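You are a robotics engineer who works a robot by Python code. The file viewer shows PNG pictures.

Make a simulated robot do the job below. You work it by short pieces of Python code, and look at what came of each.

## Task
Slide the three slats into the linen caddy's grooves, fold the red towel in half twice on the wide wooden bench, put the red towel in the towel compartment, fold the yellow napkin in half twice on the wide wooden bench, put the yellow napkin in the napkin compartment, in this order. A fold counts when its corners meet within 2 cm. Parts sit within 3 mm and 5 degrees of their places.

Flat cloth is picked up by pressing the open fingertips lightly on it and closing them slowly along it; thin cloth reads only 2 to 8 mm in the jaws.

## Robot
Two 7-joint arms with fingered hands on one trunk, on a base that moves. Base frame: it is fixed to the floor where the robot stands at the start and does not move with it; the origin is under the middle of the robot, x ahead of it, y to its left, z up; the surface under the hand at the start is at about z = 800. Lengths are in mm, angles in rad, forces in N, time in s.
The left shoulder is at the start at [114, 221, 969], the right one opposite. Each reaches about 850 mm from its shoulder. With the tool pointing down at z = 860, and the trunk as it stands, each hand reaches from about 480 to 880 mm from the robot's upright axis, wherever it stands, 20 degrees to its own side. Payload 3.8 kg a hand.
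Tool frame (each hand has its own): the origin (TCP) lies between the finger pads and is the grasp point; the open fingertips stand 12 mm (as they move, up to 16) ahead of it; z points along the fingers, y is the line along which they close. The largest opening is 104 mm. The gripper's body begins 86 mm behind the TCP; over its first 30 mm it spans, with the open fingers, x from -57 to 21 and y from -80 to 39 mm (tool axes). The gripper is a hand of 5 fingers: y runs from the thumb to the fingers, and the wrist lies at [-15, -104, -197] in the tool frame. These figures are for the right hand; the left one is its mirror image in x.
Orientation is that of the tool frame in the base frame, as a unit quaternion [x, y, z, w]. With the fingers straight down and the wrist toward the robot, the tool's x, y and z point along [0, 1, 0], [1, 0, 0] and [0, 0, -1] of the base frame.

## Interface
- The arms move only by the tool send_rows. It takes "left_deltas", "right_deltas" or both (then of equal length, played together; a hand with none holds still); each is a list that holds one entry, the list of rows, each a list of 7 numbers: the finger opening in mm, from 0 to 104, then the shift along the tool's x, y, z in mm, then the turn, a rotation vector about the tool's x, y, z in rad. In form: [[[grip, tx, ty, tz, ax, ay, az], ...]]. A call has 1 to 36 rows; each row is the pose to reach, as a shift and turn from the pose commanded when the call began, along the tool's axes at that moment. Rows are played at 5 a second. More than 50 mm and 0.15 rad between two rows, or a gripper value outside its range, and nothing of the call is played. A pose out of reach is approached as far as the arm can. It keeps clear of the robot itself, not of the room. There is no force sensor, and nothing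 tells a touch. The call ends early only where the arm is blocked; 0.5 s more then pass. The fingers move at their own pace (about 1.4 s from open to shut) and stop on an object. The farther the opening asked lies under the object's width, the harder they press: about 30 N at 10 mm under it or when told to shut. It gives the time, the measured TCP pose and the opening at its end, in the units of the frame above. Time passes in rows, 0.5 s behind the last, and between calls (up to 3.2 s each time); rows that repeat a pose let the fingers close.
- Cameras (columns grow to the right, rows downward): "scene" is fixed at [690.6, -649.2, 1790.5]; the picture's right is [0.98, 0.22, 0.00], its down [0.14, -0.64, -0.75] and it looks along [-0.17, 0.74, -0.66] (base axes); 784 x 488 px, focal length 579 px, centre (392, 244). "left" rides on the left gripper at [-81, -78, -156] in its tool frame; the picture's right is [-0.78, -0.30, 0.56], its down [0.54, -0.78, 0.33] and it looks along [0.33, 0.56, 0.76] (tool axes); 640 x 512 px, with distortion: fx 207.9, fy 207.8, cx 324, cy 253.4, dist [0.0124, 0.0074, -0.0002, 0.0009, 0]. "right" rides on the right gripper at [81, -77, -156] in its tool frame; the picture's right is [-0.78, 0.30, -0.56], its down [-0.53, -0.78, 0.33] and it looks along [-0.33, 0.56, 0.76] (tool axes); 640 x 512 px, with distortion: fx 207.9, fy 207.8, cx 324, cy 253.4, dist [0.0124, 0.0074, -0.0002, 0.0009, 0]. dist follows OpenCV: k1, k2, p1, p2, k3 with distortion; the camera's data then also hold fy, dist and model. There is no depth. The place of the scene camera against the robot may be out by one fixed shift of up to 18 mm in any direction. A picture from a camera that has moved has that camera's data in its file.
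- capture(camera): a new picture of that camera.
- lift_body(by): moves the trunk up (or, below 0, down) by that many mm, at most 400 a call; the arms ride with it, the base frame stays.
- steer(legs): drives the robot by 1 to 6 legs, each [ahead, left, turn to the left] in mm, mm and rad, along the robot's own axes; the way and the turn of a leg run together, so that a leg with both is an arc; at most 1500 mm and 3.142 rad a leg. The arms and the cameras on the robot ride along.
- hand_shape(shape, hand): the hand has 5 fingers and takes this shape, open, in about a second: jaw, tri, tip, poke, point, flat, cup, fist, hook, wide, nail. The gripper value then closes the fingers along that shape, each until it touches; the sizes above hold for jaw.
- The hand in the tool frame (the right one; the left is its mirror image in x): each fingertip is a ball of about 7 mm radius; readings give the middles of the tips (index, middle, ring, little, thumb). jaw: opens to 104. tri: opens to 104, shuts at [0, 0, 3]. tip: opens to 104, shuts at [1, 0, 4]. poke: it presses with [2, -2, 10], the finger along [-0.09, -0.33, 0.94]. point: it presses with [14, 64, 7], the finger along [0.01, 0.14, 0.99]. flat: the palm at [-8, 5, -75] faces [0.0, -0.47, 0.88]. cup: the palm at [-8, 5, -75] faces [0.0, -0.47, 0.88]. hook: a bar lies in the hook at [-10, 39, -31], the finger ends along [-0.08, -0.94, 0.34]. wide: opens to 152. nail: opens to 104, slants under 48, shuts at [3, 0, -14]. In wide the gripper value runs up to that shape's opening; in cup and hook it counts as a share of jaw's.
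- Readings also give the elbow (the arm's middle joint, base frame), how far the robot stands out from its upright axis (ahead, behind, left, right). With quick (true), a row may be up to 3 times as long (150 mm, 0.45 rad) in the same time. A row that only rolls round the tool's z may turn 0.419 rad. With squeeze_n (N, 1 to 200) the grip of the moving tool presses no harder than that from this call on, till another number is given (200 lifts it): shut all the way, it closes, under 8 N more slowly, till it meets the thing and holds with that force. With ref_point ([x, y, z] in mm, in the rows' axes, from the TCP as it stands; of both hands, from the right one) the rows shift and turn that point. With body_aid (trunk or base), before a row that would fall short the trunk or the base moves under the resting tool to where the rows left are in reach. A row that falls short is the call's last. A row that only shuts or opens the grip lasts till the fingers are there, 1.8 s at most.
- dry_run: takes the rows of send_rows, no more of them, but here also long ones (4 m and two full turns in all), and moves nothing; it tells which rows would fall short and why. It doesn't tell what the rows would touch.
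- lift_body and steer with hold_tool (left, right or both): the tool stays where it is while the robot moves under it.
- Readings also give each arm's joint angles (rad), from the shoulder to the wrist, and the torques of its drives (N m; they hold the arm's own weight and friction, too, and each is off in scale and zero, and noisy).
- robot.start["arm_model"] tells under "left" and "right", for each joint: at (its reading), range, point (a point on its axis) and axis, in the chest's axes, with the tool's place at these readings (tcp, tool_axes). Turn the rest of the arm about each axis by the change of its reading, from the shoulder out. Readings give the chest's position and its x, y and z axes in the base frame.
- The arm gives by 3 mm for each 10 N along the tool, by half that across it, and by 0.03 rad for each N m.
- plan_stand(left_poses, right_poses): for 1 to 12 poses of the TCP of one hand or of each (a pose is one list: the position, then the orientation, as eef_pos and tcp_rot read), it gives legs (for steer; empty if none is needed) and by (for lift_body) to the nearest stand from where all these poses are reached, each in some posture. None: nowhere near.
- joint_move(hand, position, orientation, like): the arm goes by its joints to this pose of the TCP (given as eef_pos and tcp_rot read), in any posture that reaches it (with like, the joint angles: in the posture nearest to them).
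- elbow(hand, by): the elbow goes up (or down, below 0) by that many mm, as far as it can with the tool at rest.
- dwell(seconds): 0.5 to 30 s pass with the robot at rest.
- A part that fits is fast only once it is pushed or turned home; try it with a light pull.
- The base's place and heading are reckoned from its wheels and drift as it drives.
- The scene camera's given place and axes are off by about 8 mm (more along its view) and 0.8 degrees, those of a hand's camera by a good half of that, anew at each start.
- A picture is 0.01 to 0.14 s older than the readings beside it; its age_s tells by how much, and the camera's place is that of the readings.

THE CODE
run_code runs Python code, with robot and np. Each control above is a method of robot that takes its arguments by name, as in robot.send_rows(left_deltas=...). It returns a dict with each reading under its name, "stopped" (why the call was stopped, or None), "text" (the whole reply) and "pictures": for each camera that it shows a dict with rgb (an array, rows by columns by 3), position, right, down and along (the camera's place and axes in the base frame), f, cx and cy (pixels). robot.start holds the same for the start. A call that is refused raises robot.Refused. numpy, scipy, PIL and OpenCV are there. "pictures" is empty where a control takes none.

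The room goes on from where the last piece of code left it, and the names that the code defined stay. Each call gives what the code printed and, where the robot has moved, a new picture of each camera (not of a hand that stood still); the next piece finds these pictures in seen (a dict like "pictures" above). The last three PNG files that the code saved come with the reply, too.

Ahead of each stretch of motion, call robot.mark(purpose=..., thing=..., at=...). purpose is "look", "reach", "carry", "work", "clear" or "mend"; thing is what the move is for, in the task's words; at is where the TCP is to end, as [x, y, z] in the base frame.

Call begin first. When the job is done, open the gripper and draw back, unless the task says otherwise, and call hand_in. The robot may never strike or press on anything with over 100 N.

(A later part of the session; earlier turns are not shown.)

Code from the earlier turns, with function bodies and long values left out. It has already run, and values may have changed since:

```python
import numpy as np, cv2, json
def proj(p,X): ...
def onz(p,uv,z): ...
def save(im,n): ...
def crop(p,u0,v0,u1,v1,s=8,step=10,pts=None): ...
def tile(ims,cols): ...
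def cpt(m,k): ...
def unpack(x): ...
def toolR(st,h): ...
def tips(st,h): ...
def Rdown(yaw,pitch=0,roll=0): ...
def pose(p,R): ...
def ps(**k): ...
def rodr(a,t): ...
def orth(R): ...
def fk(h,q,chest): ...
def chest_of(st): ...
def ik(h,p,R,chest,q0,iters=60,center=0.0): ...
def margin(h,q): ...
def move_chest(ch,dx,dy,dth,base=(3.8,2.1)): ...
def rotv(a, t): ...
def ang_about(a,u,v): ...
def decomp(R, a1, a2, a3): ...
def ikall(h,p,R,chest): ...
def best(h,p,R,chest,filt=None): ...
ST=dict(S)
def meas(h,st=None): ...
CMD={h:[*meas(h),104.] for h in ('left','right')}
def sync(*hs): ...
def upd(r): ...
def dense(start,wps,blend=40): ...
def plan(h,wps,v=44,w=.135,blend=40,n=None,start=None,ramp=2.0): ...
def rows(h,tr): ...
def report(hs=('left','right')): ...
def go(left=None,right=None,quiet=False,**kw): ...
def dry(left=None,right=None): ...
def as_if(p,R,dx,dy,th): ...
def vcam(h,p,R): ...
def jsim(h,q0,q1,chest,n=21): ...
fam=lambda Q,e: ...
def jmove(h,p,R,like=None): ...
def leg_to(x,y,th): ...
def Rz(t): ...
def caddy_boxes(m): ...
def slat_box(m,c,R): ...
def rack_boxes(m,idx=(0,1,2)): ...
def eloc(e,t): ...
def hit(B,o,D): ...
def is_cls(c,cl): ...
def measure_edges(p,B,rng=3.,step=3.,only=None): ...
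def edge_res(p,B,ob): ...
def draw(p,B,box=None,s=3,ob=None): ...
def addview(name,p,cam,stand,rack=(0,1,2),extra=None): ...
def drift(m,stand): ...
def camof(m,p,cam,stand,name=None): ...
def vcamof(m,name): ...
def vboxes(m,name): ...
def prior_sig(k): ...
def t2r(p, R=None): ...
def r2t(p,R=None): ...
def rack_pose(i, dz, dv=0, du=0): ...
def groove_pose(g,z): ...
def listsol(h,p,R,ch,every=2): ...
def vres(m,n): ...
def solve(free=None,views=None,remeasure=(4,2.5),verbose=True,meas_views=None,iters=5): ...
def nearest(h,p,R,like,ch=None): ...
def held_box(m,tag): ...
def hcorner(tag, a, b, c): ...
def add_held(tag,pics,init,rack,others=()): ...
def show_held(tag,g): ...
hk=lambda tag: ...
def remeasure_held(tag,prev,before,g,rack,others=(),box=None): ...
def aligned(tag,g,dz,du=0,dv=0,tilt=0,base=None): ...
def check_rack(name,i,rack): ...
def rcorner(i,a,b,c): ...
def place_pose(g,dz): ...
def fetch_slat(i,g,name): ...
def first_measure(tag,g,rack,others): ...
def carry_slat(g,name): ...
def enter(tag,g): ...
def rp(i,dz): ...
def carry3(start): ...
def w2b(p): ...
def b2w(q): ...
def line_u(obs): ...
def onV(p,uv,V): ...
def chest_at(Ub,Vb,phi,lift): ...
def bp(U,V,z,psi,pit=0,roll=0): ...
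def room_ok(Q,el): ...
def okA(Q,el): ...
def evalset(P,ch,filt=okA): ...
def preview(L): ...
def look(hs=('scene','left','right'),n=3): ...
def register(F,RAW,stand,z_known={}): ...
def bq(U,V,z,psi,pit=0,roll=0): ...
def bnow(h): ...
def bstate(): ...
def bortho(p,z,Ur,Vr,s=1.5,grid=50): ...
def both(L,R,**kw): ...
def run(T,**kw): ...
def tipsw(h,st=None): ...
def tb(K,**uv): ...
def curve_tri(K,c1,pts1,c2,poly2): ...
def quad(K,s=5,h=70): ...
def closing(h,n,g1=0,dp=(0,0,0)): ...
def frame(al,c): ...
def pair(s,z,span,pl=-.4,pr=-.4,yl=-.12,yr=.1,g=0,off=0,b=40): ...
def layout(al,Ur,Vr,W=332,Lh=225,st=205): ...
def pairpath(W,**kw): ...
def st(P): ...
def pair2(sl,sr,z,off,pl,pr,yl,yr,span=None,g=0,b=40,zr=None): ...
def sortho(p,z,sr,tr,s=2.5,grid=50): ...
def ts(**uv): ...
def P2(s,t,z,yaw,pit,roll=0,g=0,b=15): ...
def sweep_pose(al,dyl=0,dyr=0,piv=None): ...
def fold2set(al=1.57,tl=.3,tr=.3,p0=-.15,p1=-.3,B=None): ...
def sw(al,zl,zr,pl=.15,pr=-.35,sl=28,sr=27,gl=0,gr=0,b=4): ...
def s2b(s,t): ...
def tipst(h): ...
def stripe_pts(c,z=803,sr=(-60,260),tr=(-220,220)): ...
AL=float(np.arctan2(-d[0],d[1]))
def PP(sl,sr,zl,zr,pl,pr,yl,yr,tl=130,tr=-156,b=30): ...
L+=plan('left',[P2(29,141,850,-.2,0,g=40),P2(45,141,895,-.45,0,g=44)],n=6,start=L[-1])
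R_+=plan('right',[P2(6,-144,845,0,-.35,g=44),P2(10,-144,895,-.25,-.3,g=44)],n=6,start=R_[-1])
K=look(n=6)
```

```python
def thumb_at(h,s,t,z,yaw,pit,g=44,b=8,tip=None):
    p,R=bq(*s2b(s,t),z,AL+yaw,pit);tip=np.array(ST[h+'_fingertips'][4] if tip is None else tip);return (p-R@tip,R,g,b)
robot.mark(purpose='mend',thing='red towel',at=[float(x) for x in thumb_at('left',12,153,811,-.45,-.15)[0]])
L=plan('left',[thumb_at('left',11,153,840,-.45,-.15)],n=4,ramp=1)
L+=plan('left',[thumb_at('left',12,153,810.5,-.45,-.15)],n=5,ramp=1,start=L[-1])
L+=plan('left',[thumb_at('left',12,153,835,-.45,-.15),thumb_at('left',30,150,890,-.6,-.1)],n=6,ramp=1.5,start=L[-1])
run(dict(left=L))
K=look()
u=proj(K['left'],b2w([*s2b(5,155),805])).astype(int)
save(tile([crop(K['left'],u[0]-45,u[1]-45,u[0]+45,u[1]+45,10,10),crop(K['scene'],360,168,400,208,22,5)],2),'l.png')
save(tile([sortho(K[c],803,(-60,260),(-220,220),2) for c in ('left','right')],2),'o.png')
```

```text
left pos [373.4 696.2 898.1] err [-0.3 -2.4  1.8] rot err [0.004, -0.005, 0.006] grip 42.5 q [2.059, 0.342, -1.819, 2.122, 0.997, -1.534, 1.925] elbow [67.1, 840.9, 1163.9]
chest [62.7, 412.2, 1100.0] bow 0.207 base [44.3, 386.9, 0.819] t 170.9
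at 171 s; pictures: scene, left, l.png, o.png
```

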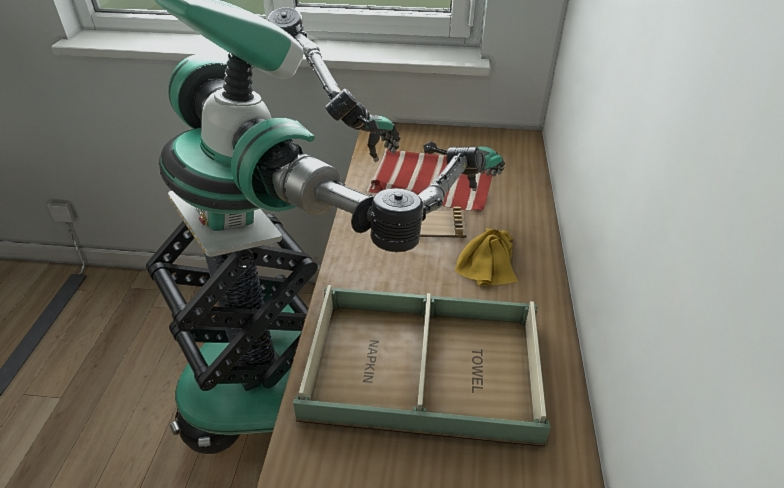

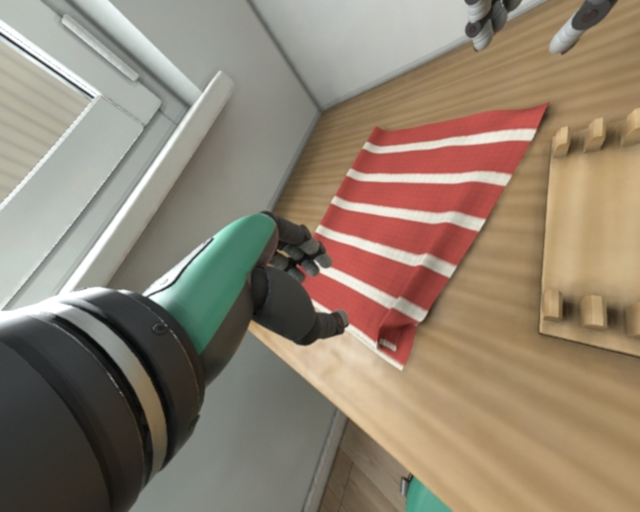

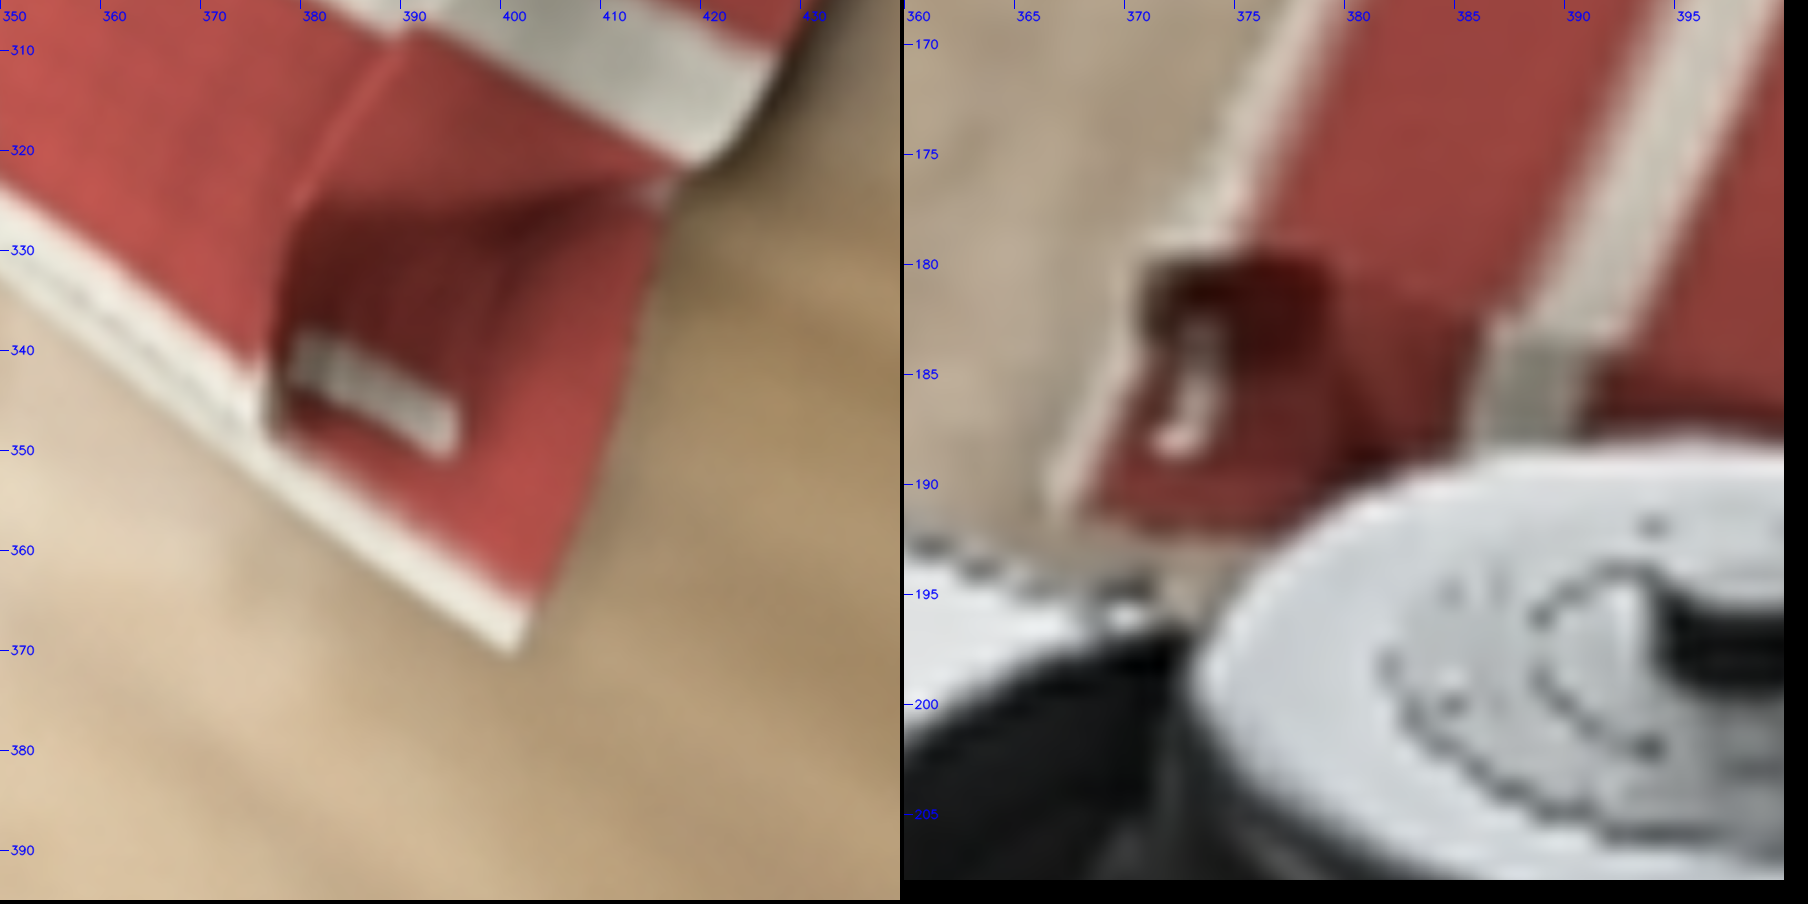

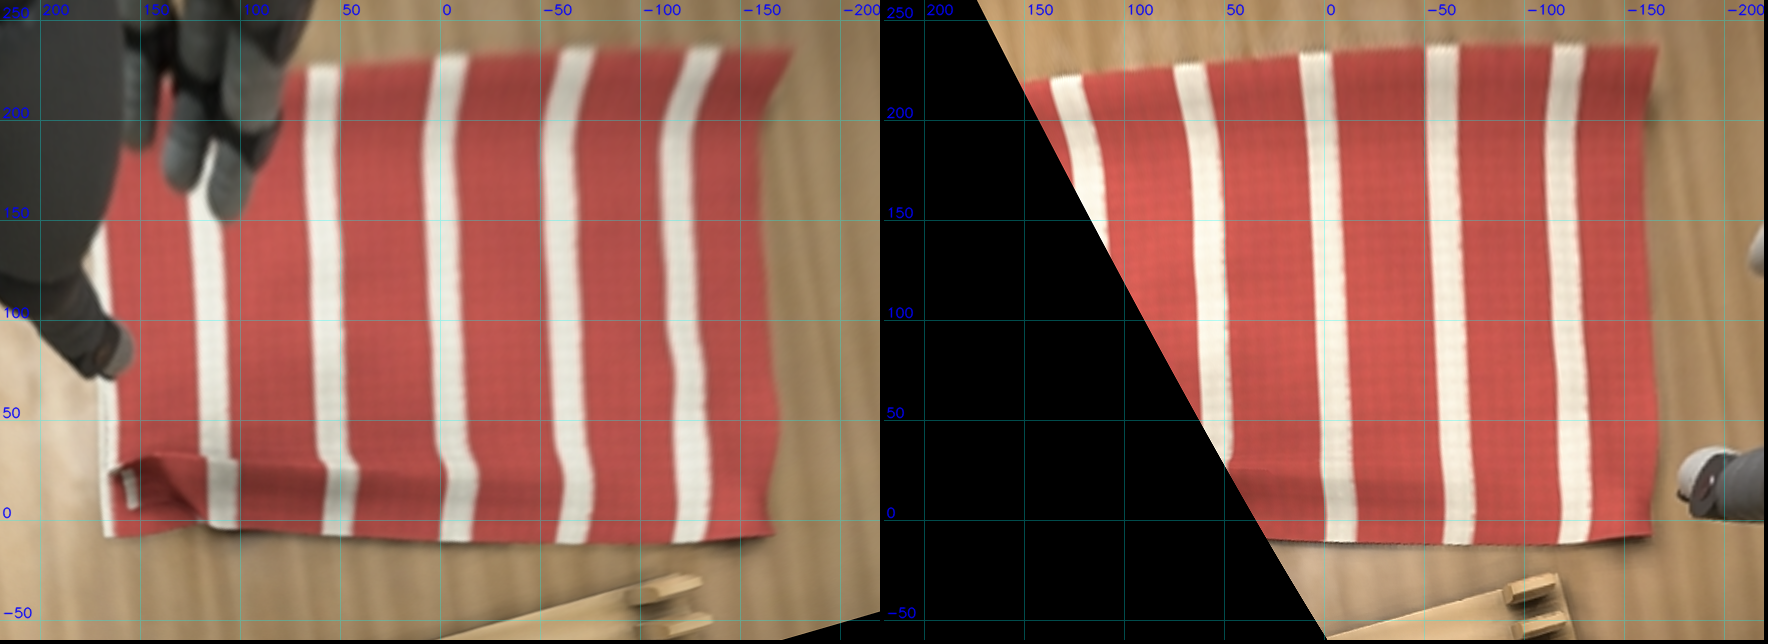

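```python
yw=-.5
a=thumb_at('left',11,153,808.0,yw,-.025,g=30,tip=[0,-22.5,3])
up=(a[0]+[0,0,30],a[1],30,10)
bk=-a[1][:,1].copy();bk[2]=0
robot.mark(purpose='mend',thing='red towel',at=[float(x) for x in a[0]])
L=plan('left',[up,a],v=16,ramp=1.5);L+=L[-1:]
go(left=L);print(st(w2b(tipsw('left'))).tolist())
L=closing('left',6,52,bk*11)
go(left=L);print(st(w2b(tipsw('left'))).tolist())
L=plan('left',[(CMD['left'][0]+[0,0,30],None,52,10),thumb_at('left',30,150,890,-.6,-.1)],v=20,ramp=1.5)
go(left=L)
K=look()
u=proj(K['left'],b2w([*s2b(5,155),805])).astype(int)
save(tile([crop(K['left'],u[0]-45,u[1]-45,u[0]+45,u[1]+45,10,10),crop(K['scene'],360,168,400,208,22,5)],2),'l.png')
save(tile([sortho(K[c],803,(-60,260),(-220,220),2) for c in ('left','right')],2),'o.png')
```

```text
left pos [363.7 675.3 814.1] err [ 0.4 -0.9  2.5] rot err [0.004, -0.008, -0.002] grip 31.6 q [1.915, 0.244, -1.922, 2.063, 0.92, -1.539, 2.096] elbow [95.2, 832.2, 1117.8]
chest [62.4, 412.3, 1097.6] bow 0.209 base [44.3, 386.9, 0.819] t 173.0
[[46.5, 126.2, 811.0], [54.1, 140.3, 810.9], [63.9, 154.7, 814.8], [72.7, 167.4, 826.8], [10.8, 151.5, 810.4]]
left pos [359.6 667.  815. ] err [ 2.4 -0.   3.4] rot err [-0.001, -0.005, -0.0] grip 55.2 q [1.909, 0.236, -1.913, 2.082, 0.925, -1.562, 2.117] elbow [96.9, 831.7, 1118.9]
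chest [62.8, 412.7, 1097.5] bow 0.21 base [44.3, 386.9, 0.819] t 174.7
[[47.4, 124.0, 811.8], [55.1, 138.8, 812.1], [64.8, 153.7, 814.9], [73.0, 165.5, 828.1], [-12.3, 163.9, 810.8]]
left pos [381.7 703.2 897.9] err [ 2.  -2.2  0.9] rot err [0.003, -0.004, -0.0] grip 44.4 q [2.059, 0.346, -1.817, 2.091, 0.995, -1.515, 1.888] elbow [69.4, 841.9, 1164.6]
chest [64.5, 412.9, 1098.1] bow 0.209 base [44.3, 386.9, 0.819] t 176.5
at 177 s; pictures: scene, left, l.png, o.png
```

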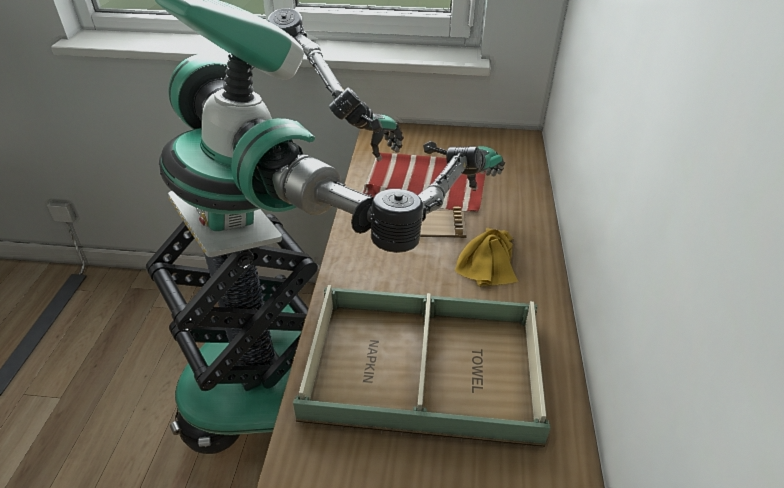

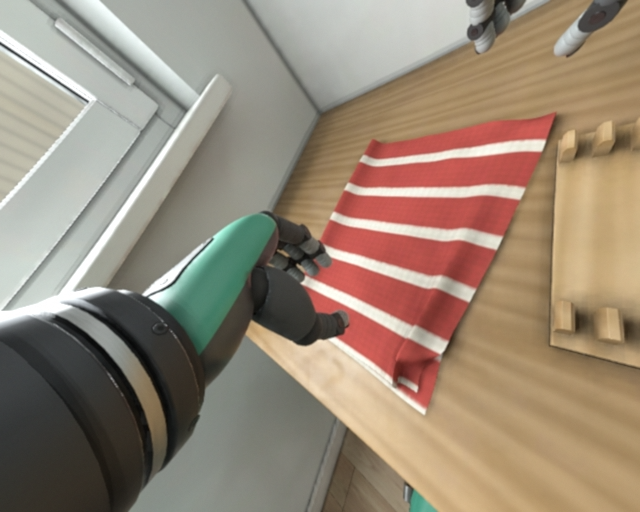

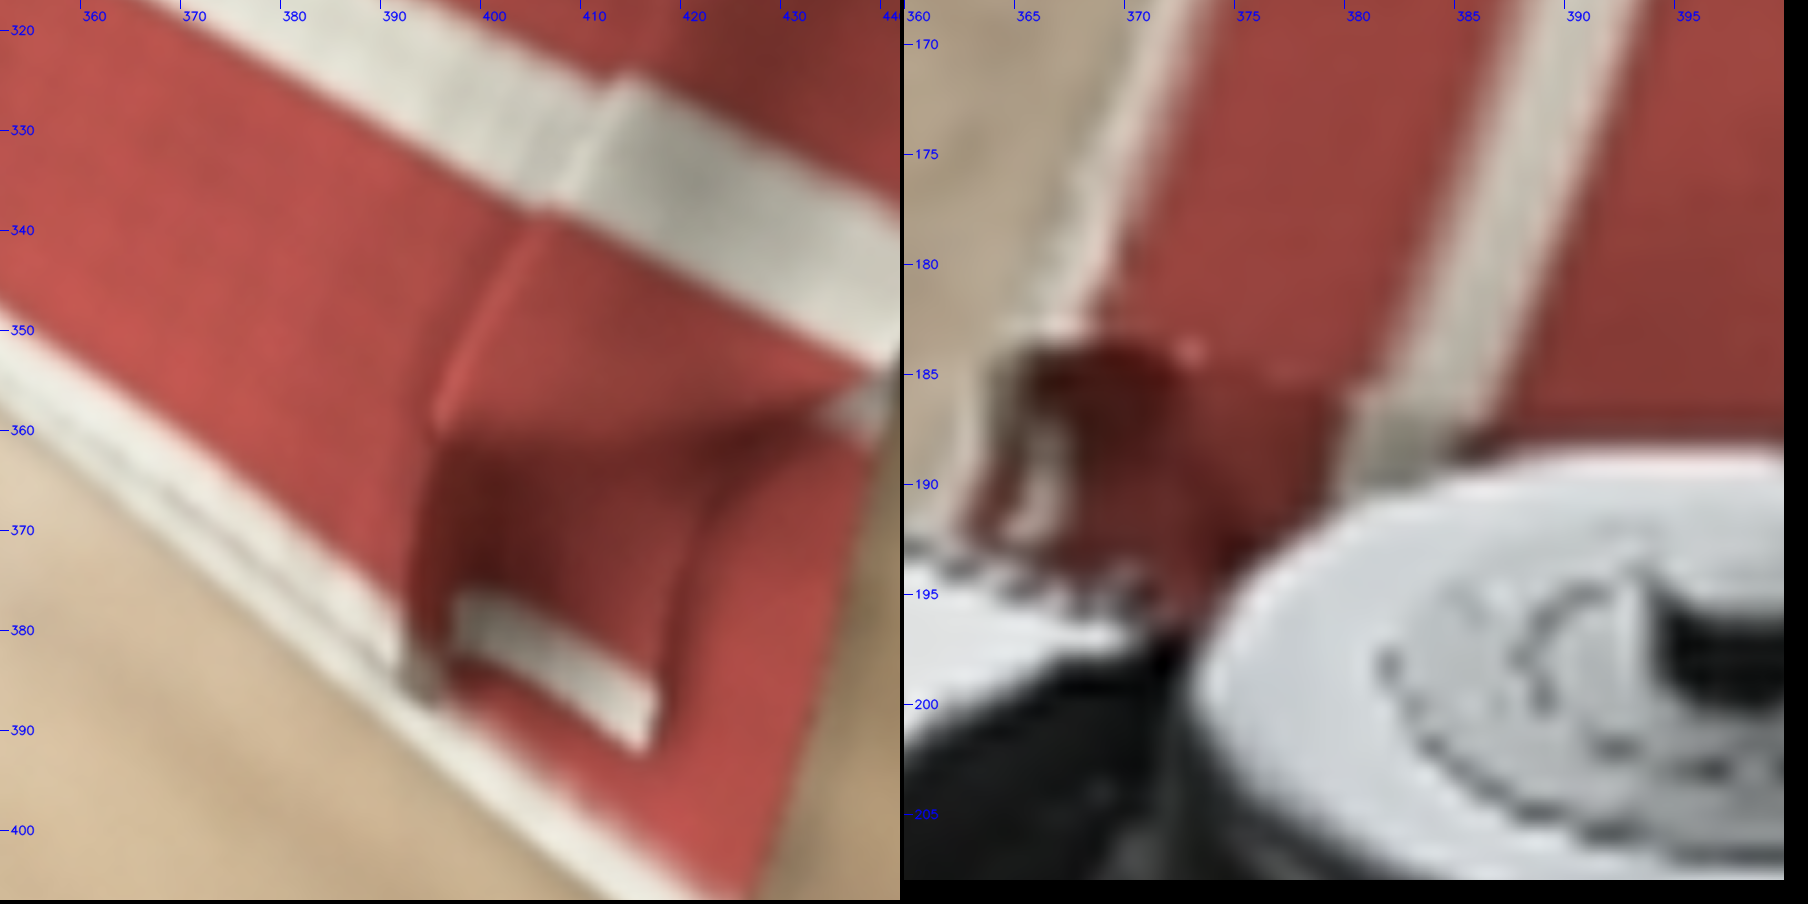

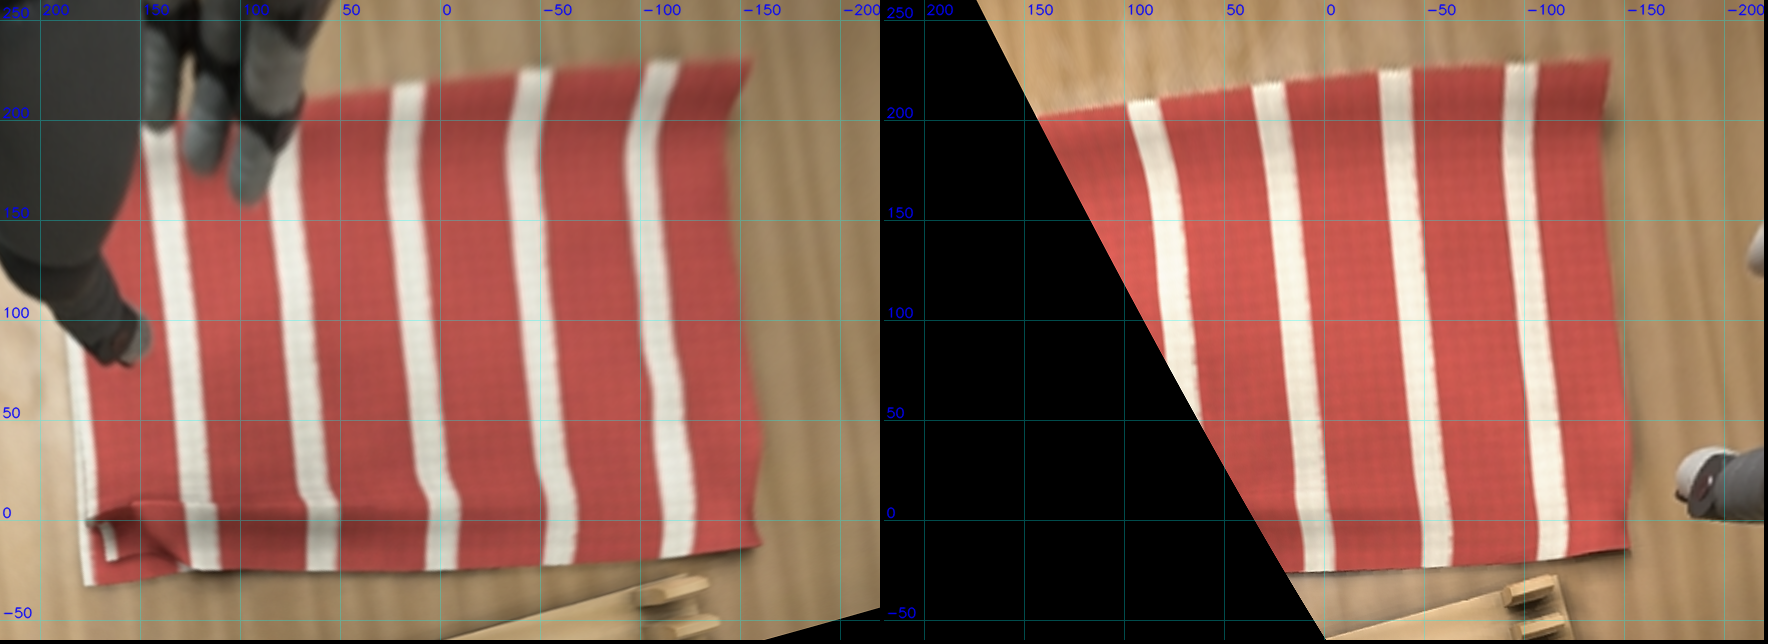

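```python
print(st(w2b(onz(K['left'],(417,392.5),803))),st(w2b(onz(K['left'],(424,414),801))))
yw=-.35
a=thumb_at('left',-13,162,805.0,yw,0.003,g=26,tip=[0,-20.5,3])
up=(a[0]+[0,0,35],a[1],26,10)
fw=a[1][:,1].copy();fw[2]=0
robot.mark(purpose='mend',thing='red towel',at=[float(x) for x in a[0]])
L=plan('left',[up,a],v=16,ramp=1.5);L+=L[-1:]
print(robot.dry_run(left_deltas=[rows('left',L)])['text'][:100])
go(left=L);print(st(w2b(tipsw('left'))).tolist())
K0=look(('left',))
L=closing('left',6,52,fw*13)
go(left=L);print(st(w2b(tipsw('left'))).tolist())
K1=look(('left',))
save(tile([crop(k['left'],270,220,400,360,6,10) for k in (K0,K1)],2),'t.png')
```

```text
[-21.  166.6 803. ] [-32.4 177.9 801. ]
every row is in reach
left fingertips at the last pose, as now bent (base frame): [[367.0, 676.0, 80
left pos [350.8 651.4 813.2] err [ 2.2 -1.5  5.3] rot err [0.003, -0.011, 0.003] grip 25.7 q [1.894, 0.168, -1.895, 2.053, 1.014, -1.653, 2.269] elbow [116.5, 816.1, 1113.4]
chest [62.5, 413.0, 1098.4] bow 0.208 base [44.3, 386.9, 0.819] t 179.0
[[20.6, 140.3, 809.8], [27.5, 155.6, 808.8], [34.1, 171.8, 812.8], [41.7, 186.1, 825.2], [-13.9, 159.0, 810.0]]
left pos [355.5 663.7 812. ] err [ 1.4 -1.   4.1] rot err [0.001, -0.011, 0.003] grip 47.6 q [1.894, 0.192, -1.899, 2.035, 1.005, -1.628, 2.234] elbow [106.2, 824.6, 1115.1]
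chest [62.4, 412.5, 1098.4] bow 0.207 base [44.3, 386.9, 0.819] t 180.7
[[43.4, 132.7, 807.8], [50.5, 149.6, 808.3], [53.8, 165.8, 810.7], [61.4, 178.9, 823.8], [-9.0, 157.0, 809.9]]
at 181 s; pictures: scene, left, t.png
```

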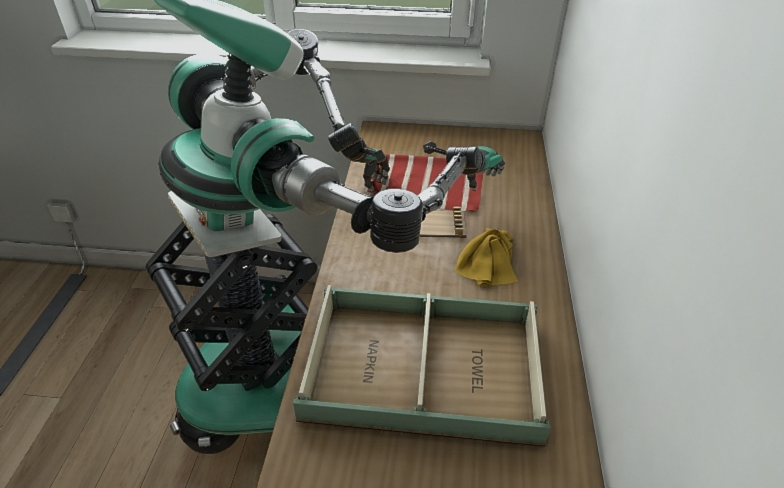

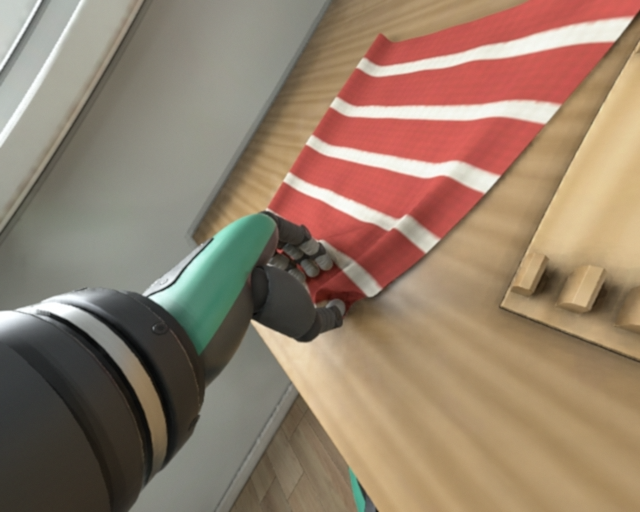

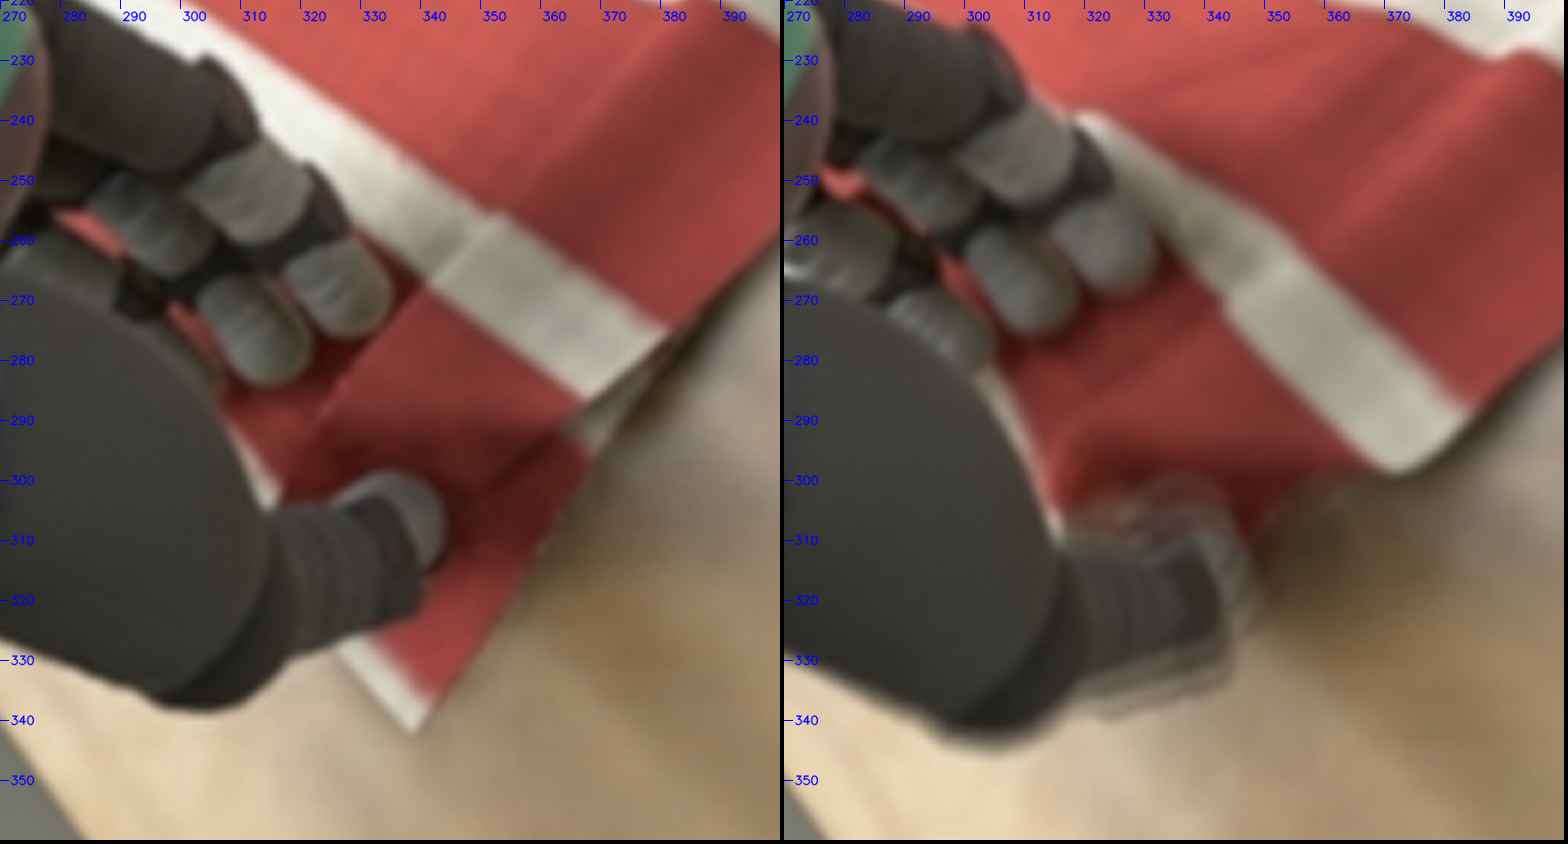

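```python
L=plan('left',[(CMD['left'][0]+[0,0,35],None,48,10),thumb_at('left',25,155,885,-.6,-.1)],v=18,ramp=1.5)
go(left=L)
K=look()
u=proj(K['left'],b2w([*s2b(0,160),805])).astype(int)
save(tile([crop(K['left'],u[0]-45,u[1]-45,u[0]+45,u[1]+45,10,10),crop(K['scene'],355,168,395,208,22,5)],2),'l.png')
save(tile([sortho(K[c],803,(-60,260),(-220,220),2) for c in ('left','right')],2),'o.png')
```

```text
left pos [367.8 692.7 892. ] err [ 1.7 -1.1  2.1] rot err [0.004, -0.006, 0.002] grip 43.8 q [2.054, 0.347, -1.824, 2.152, 0.981, -1.545, 1.944] elbow [63.8, 843.6, 1161.0]
chest [63.3, 413.6, 1098.0] bow 0.209 base [44.3, 386.9, 0.819] t 183.6
at 184 s; pictures: scene, left, l.png, o.png
```

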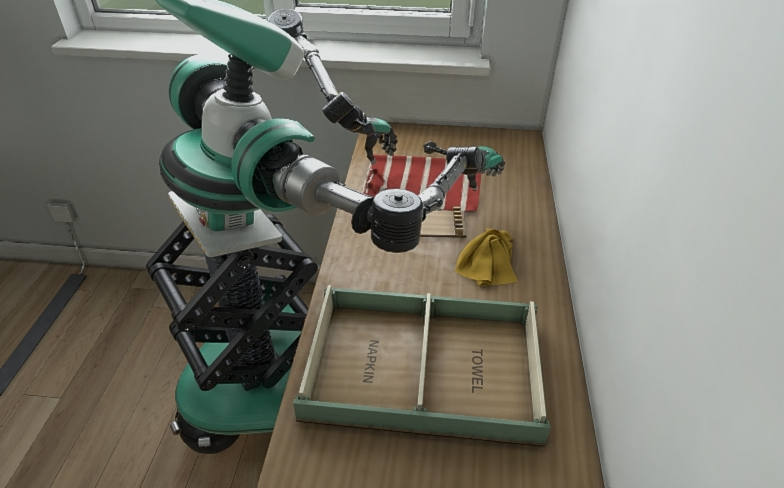

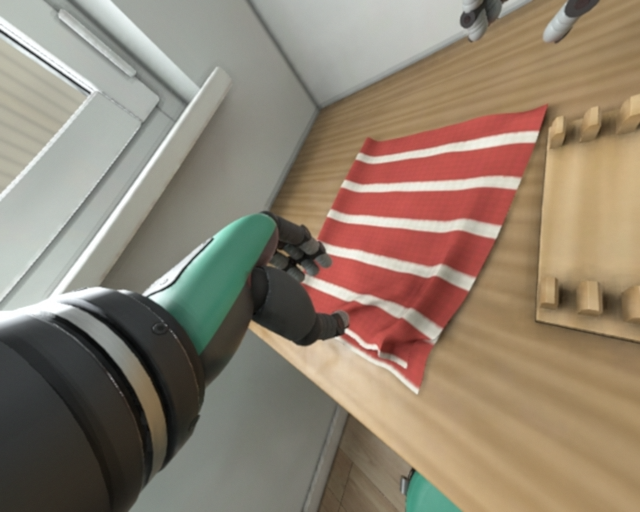

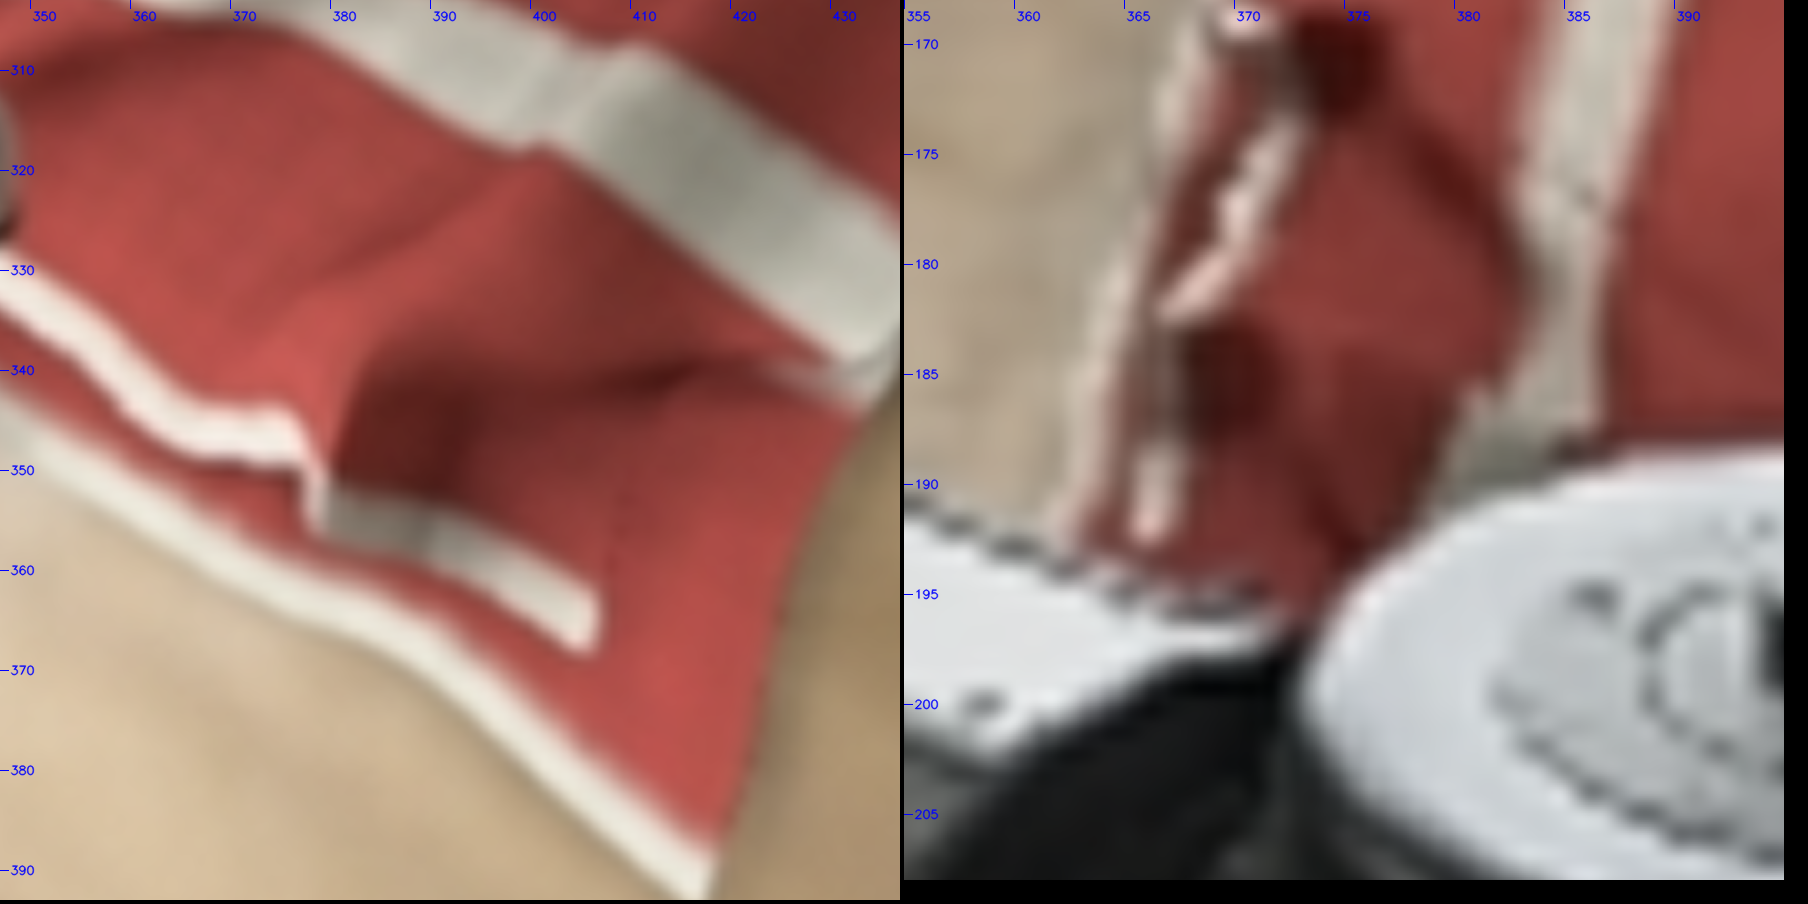

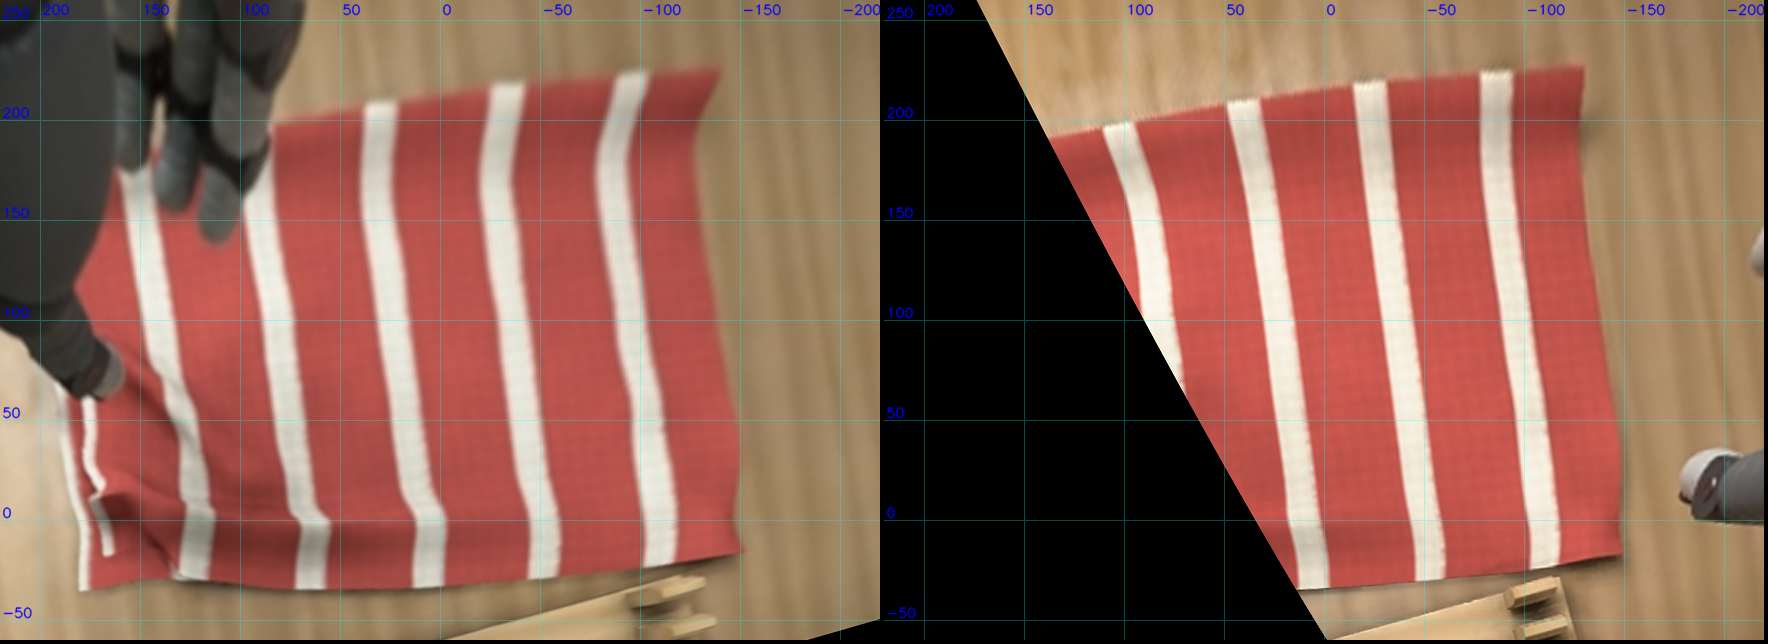

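```python
print('hump1',ts(left=(378,353),scene=(366.7,182.5)),'corner',ts(left=(406,368.5),scene=(365.7,193)),'valley',ts(left=(356,337),scene=(370.5,177)))
for z in (803,812,820,828): print(z,st(w2b(onz(K['scene'],(369.5,168.7),z))),st(w2b(onz(K['scene'],(372.5,173.5),z))))
save(tile([crop(K['scene'],355,145,405,200,16,5),sortho(K['scene'],803,(-60,260),(0,260),2.7)],2),'s.png')
```

```text
hump1 ([4.7, 171.0, 821.5], np.float64(1.1)) corner ([-17.7, 168.4, 800.9], np.float64(0.1)) valley ([34.2, 170.8, 821.0], np.float64(0.5))
803 [ 99.5 194.9 803. ] [ 77.9 178.6 803. ]
812 [ 86.8 190.6 812. ] [ 65.4 174.4 812. ]
820 [ 75.5 186.7 820. ] [ 54.2 170.7 820. ]
828 [ 64.1 182.8 828. ] [ 43.1 166.9 828. ]
at 184 s; pictures: s.png
```

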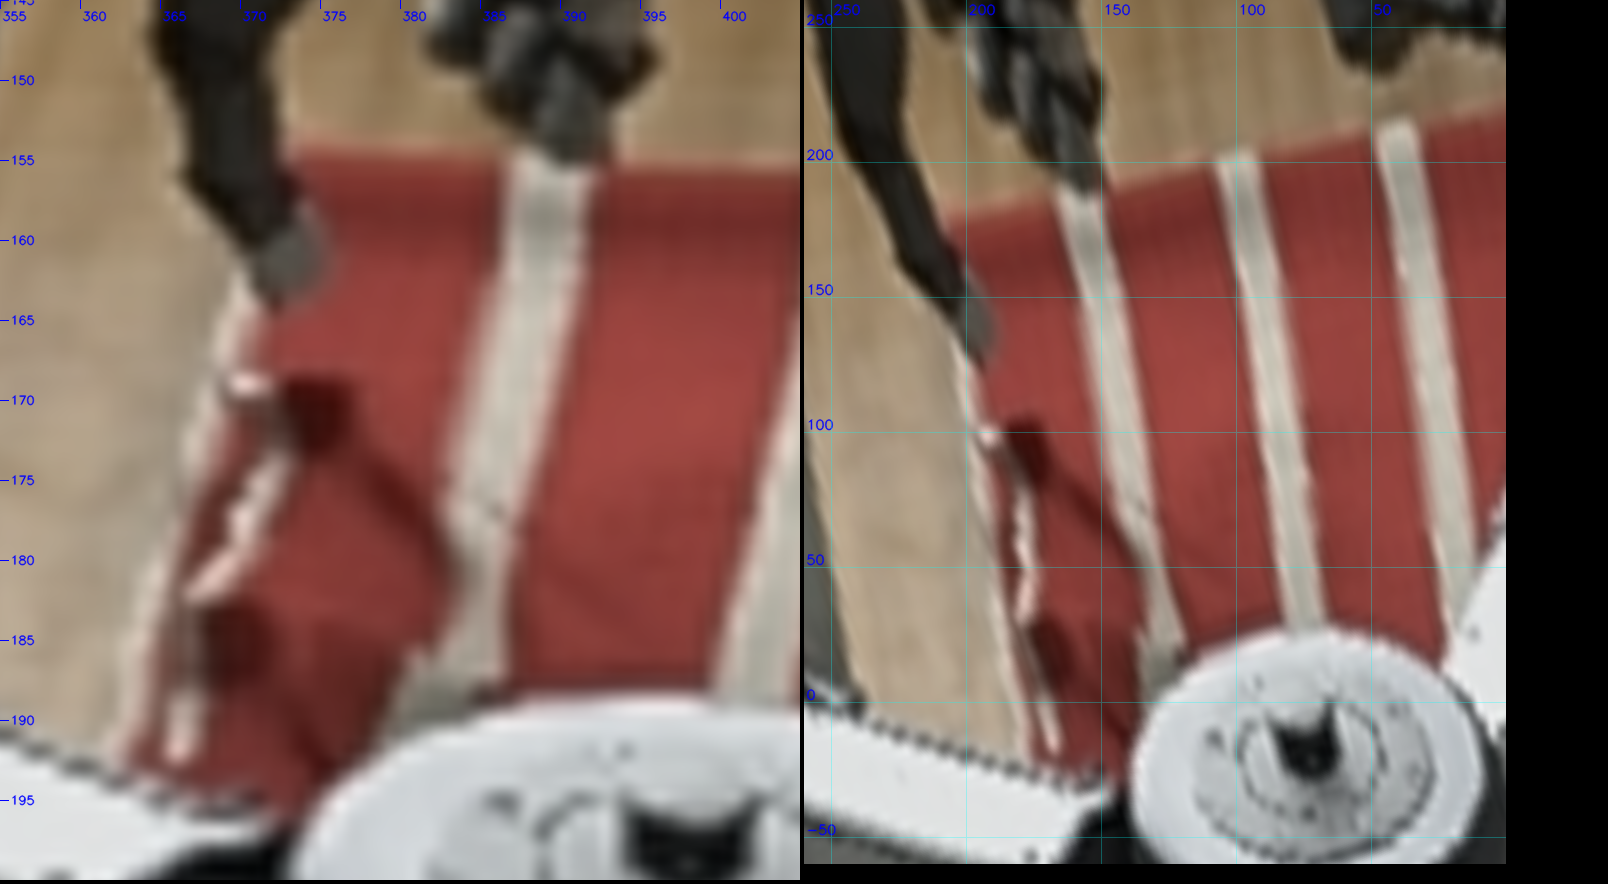

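```python
yw=-.45;tp=[0,-29.3,3]
W=[thumb_at('left',108,183,850,yw,-.25,tip=tp,b=20),thumb_at('left',112,185,812,yw,-.25,tip=tp,b=8),thumb_at('left',-32,171,811.5,yw,-.2,tip=tp,b=6),thumb_at('left',-36,171,840,yw,-.15,tip=tp,b=15),thumb_at('left',10,160,890,-.6,-.1,tip=tp)]
robot.mark(purpose='mend',thing='red towel',at=[float(x) for x in W[2][0]])
L=plan('left',W[:1]+[thumb_at('left',112,185,822,yw,-.25,tip=tp)],v=25,ramp=1.5)
L+=plan('left',W[1:4],v=13,ramp=1,start=L[-1])
L+=plan('left',W[4:],v=22,ramp=1.5,start=L[-1])
print(len(L));run(dict(left=L))
K=look()
u=proj(K['left'],b2w([*s2b(0,160),805])).astype(int)
save(tile([crop(K['left'],u[0]-55,u[1]-45,u[0]+55,u[1]+65,8,10),crop(K['scene'],355,155,405,205,17,5)],2),'l.png')
save(tile([sortho(K[c],803,(-70,250),(-200,240),2) for c in ('left','right')],2),'o.png')
```

```text
27
left pos [363.6 678.8 896.4] err [ 1.5 -0.7  0.5] rot err [0.003, -0.004, -0.0] grip 44.6 q [1.972, 0.337, -1.744, 2.166, 0.955, -1.635, 1.929] elbow [66.3, 843.8, 1138.5]
chest [62.8, 412.1, 1099.2] bow 0.208 base [44.3, 386.9, 0.819] t 189.4
at 189 s; pictures: scene, left, l.png, o.png
```

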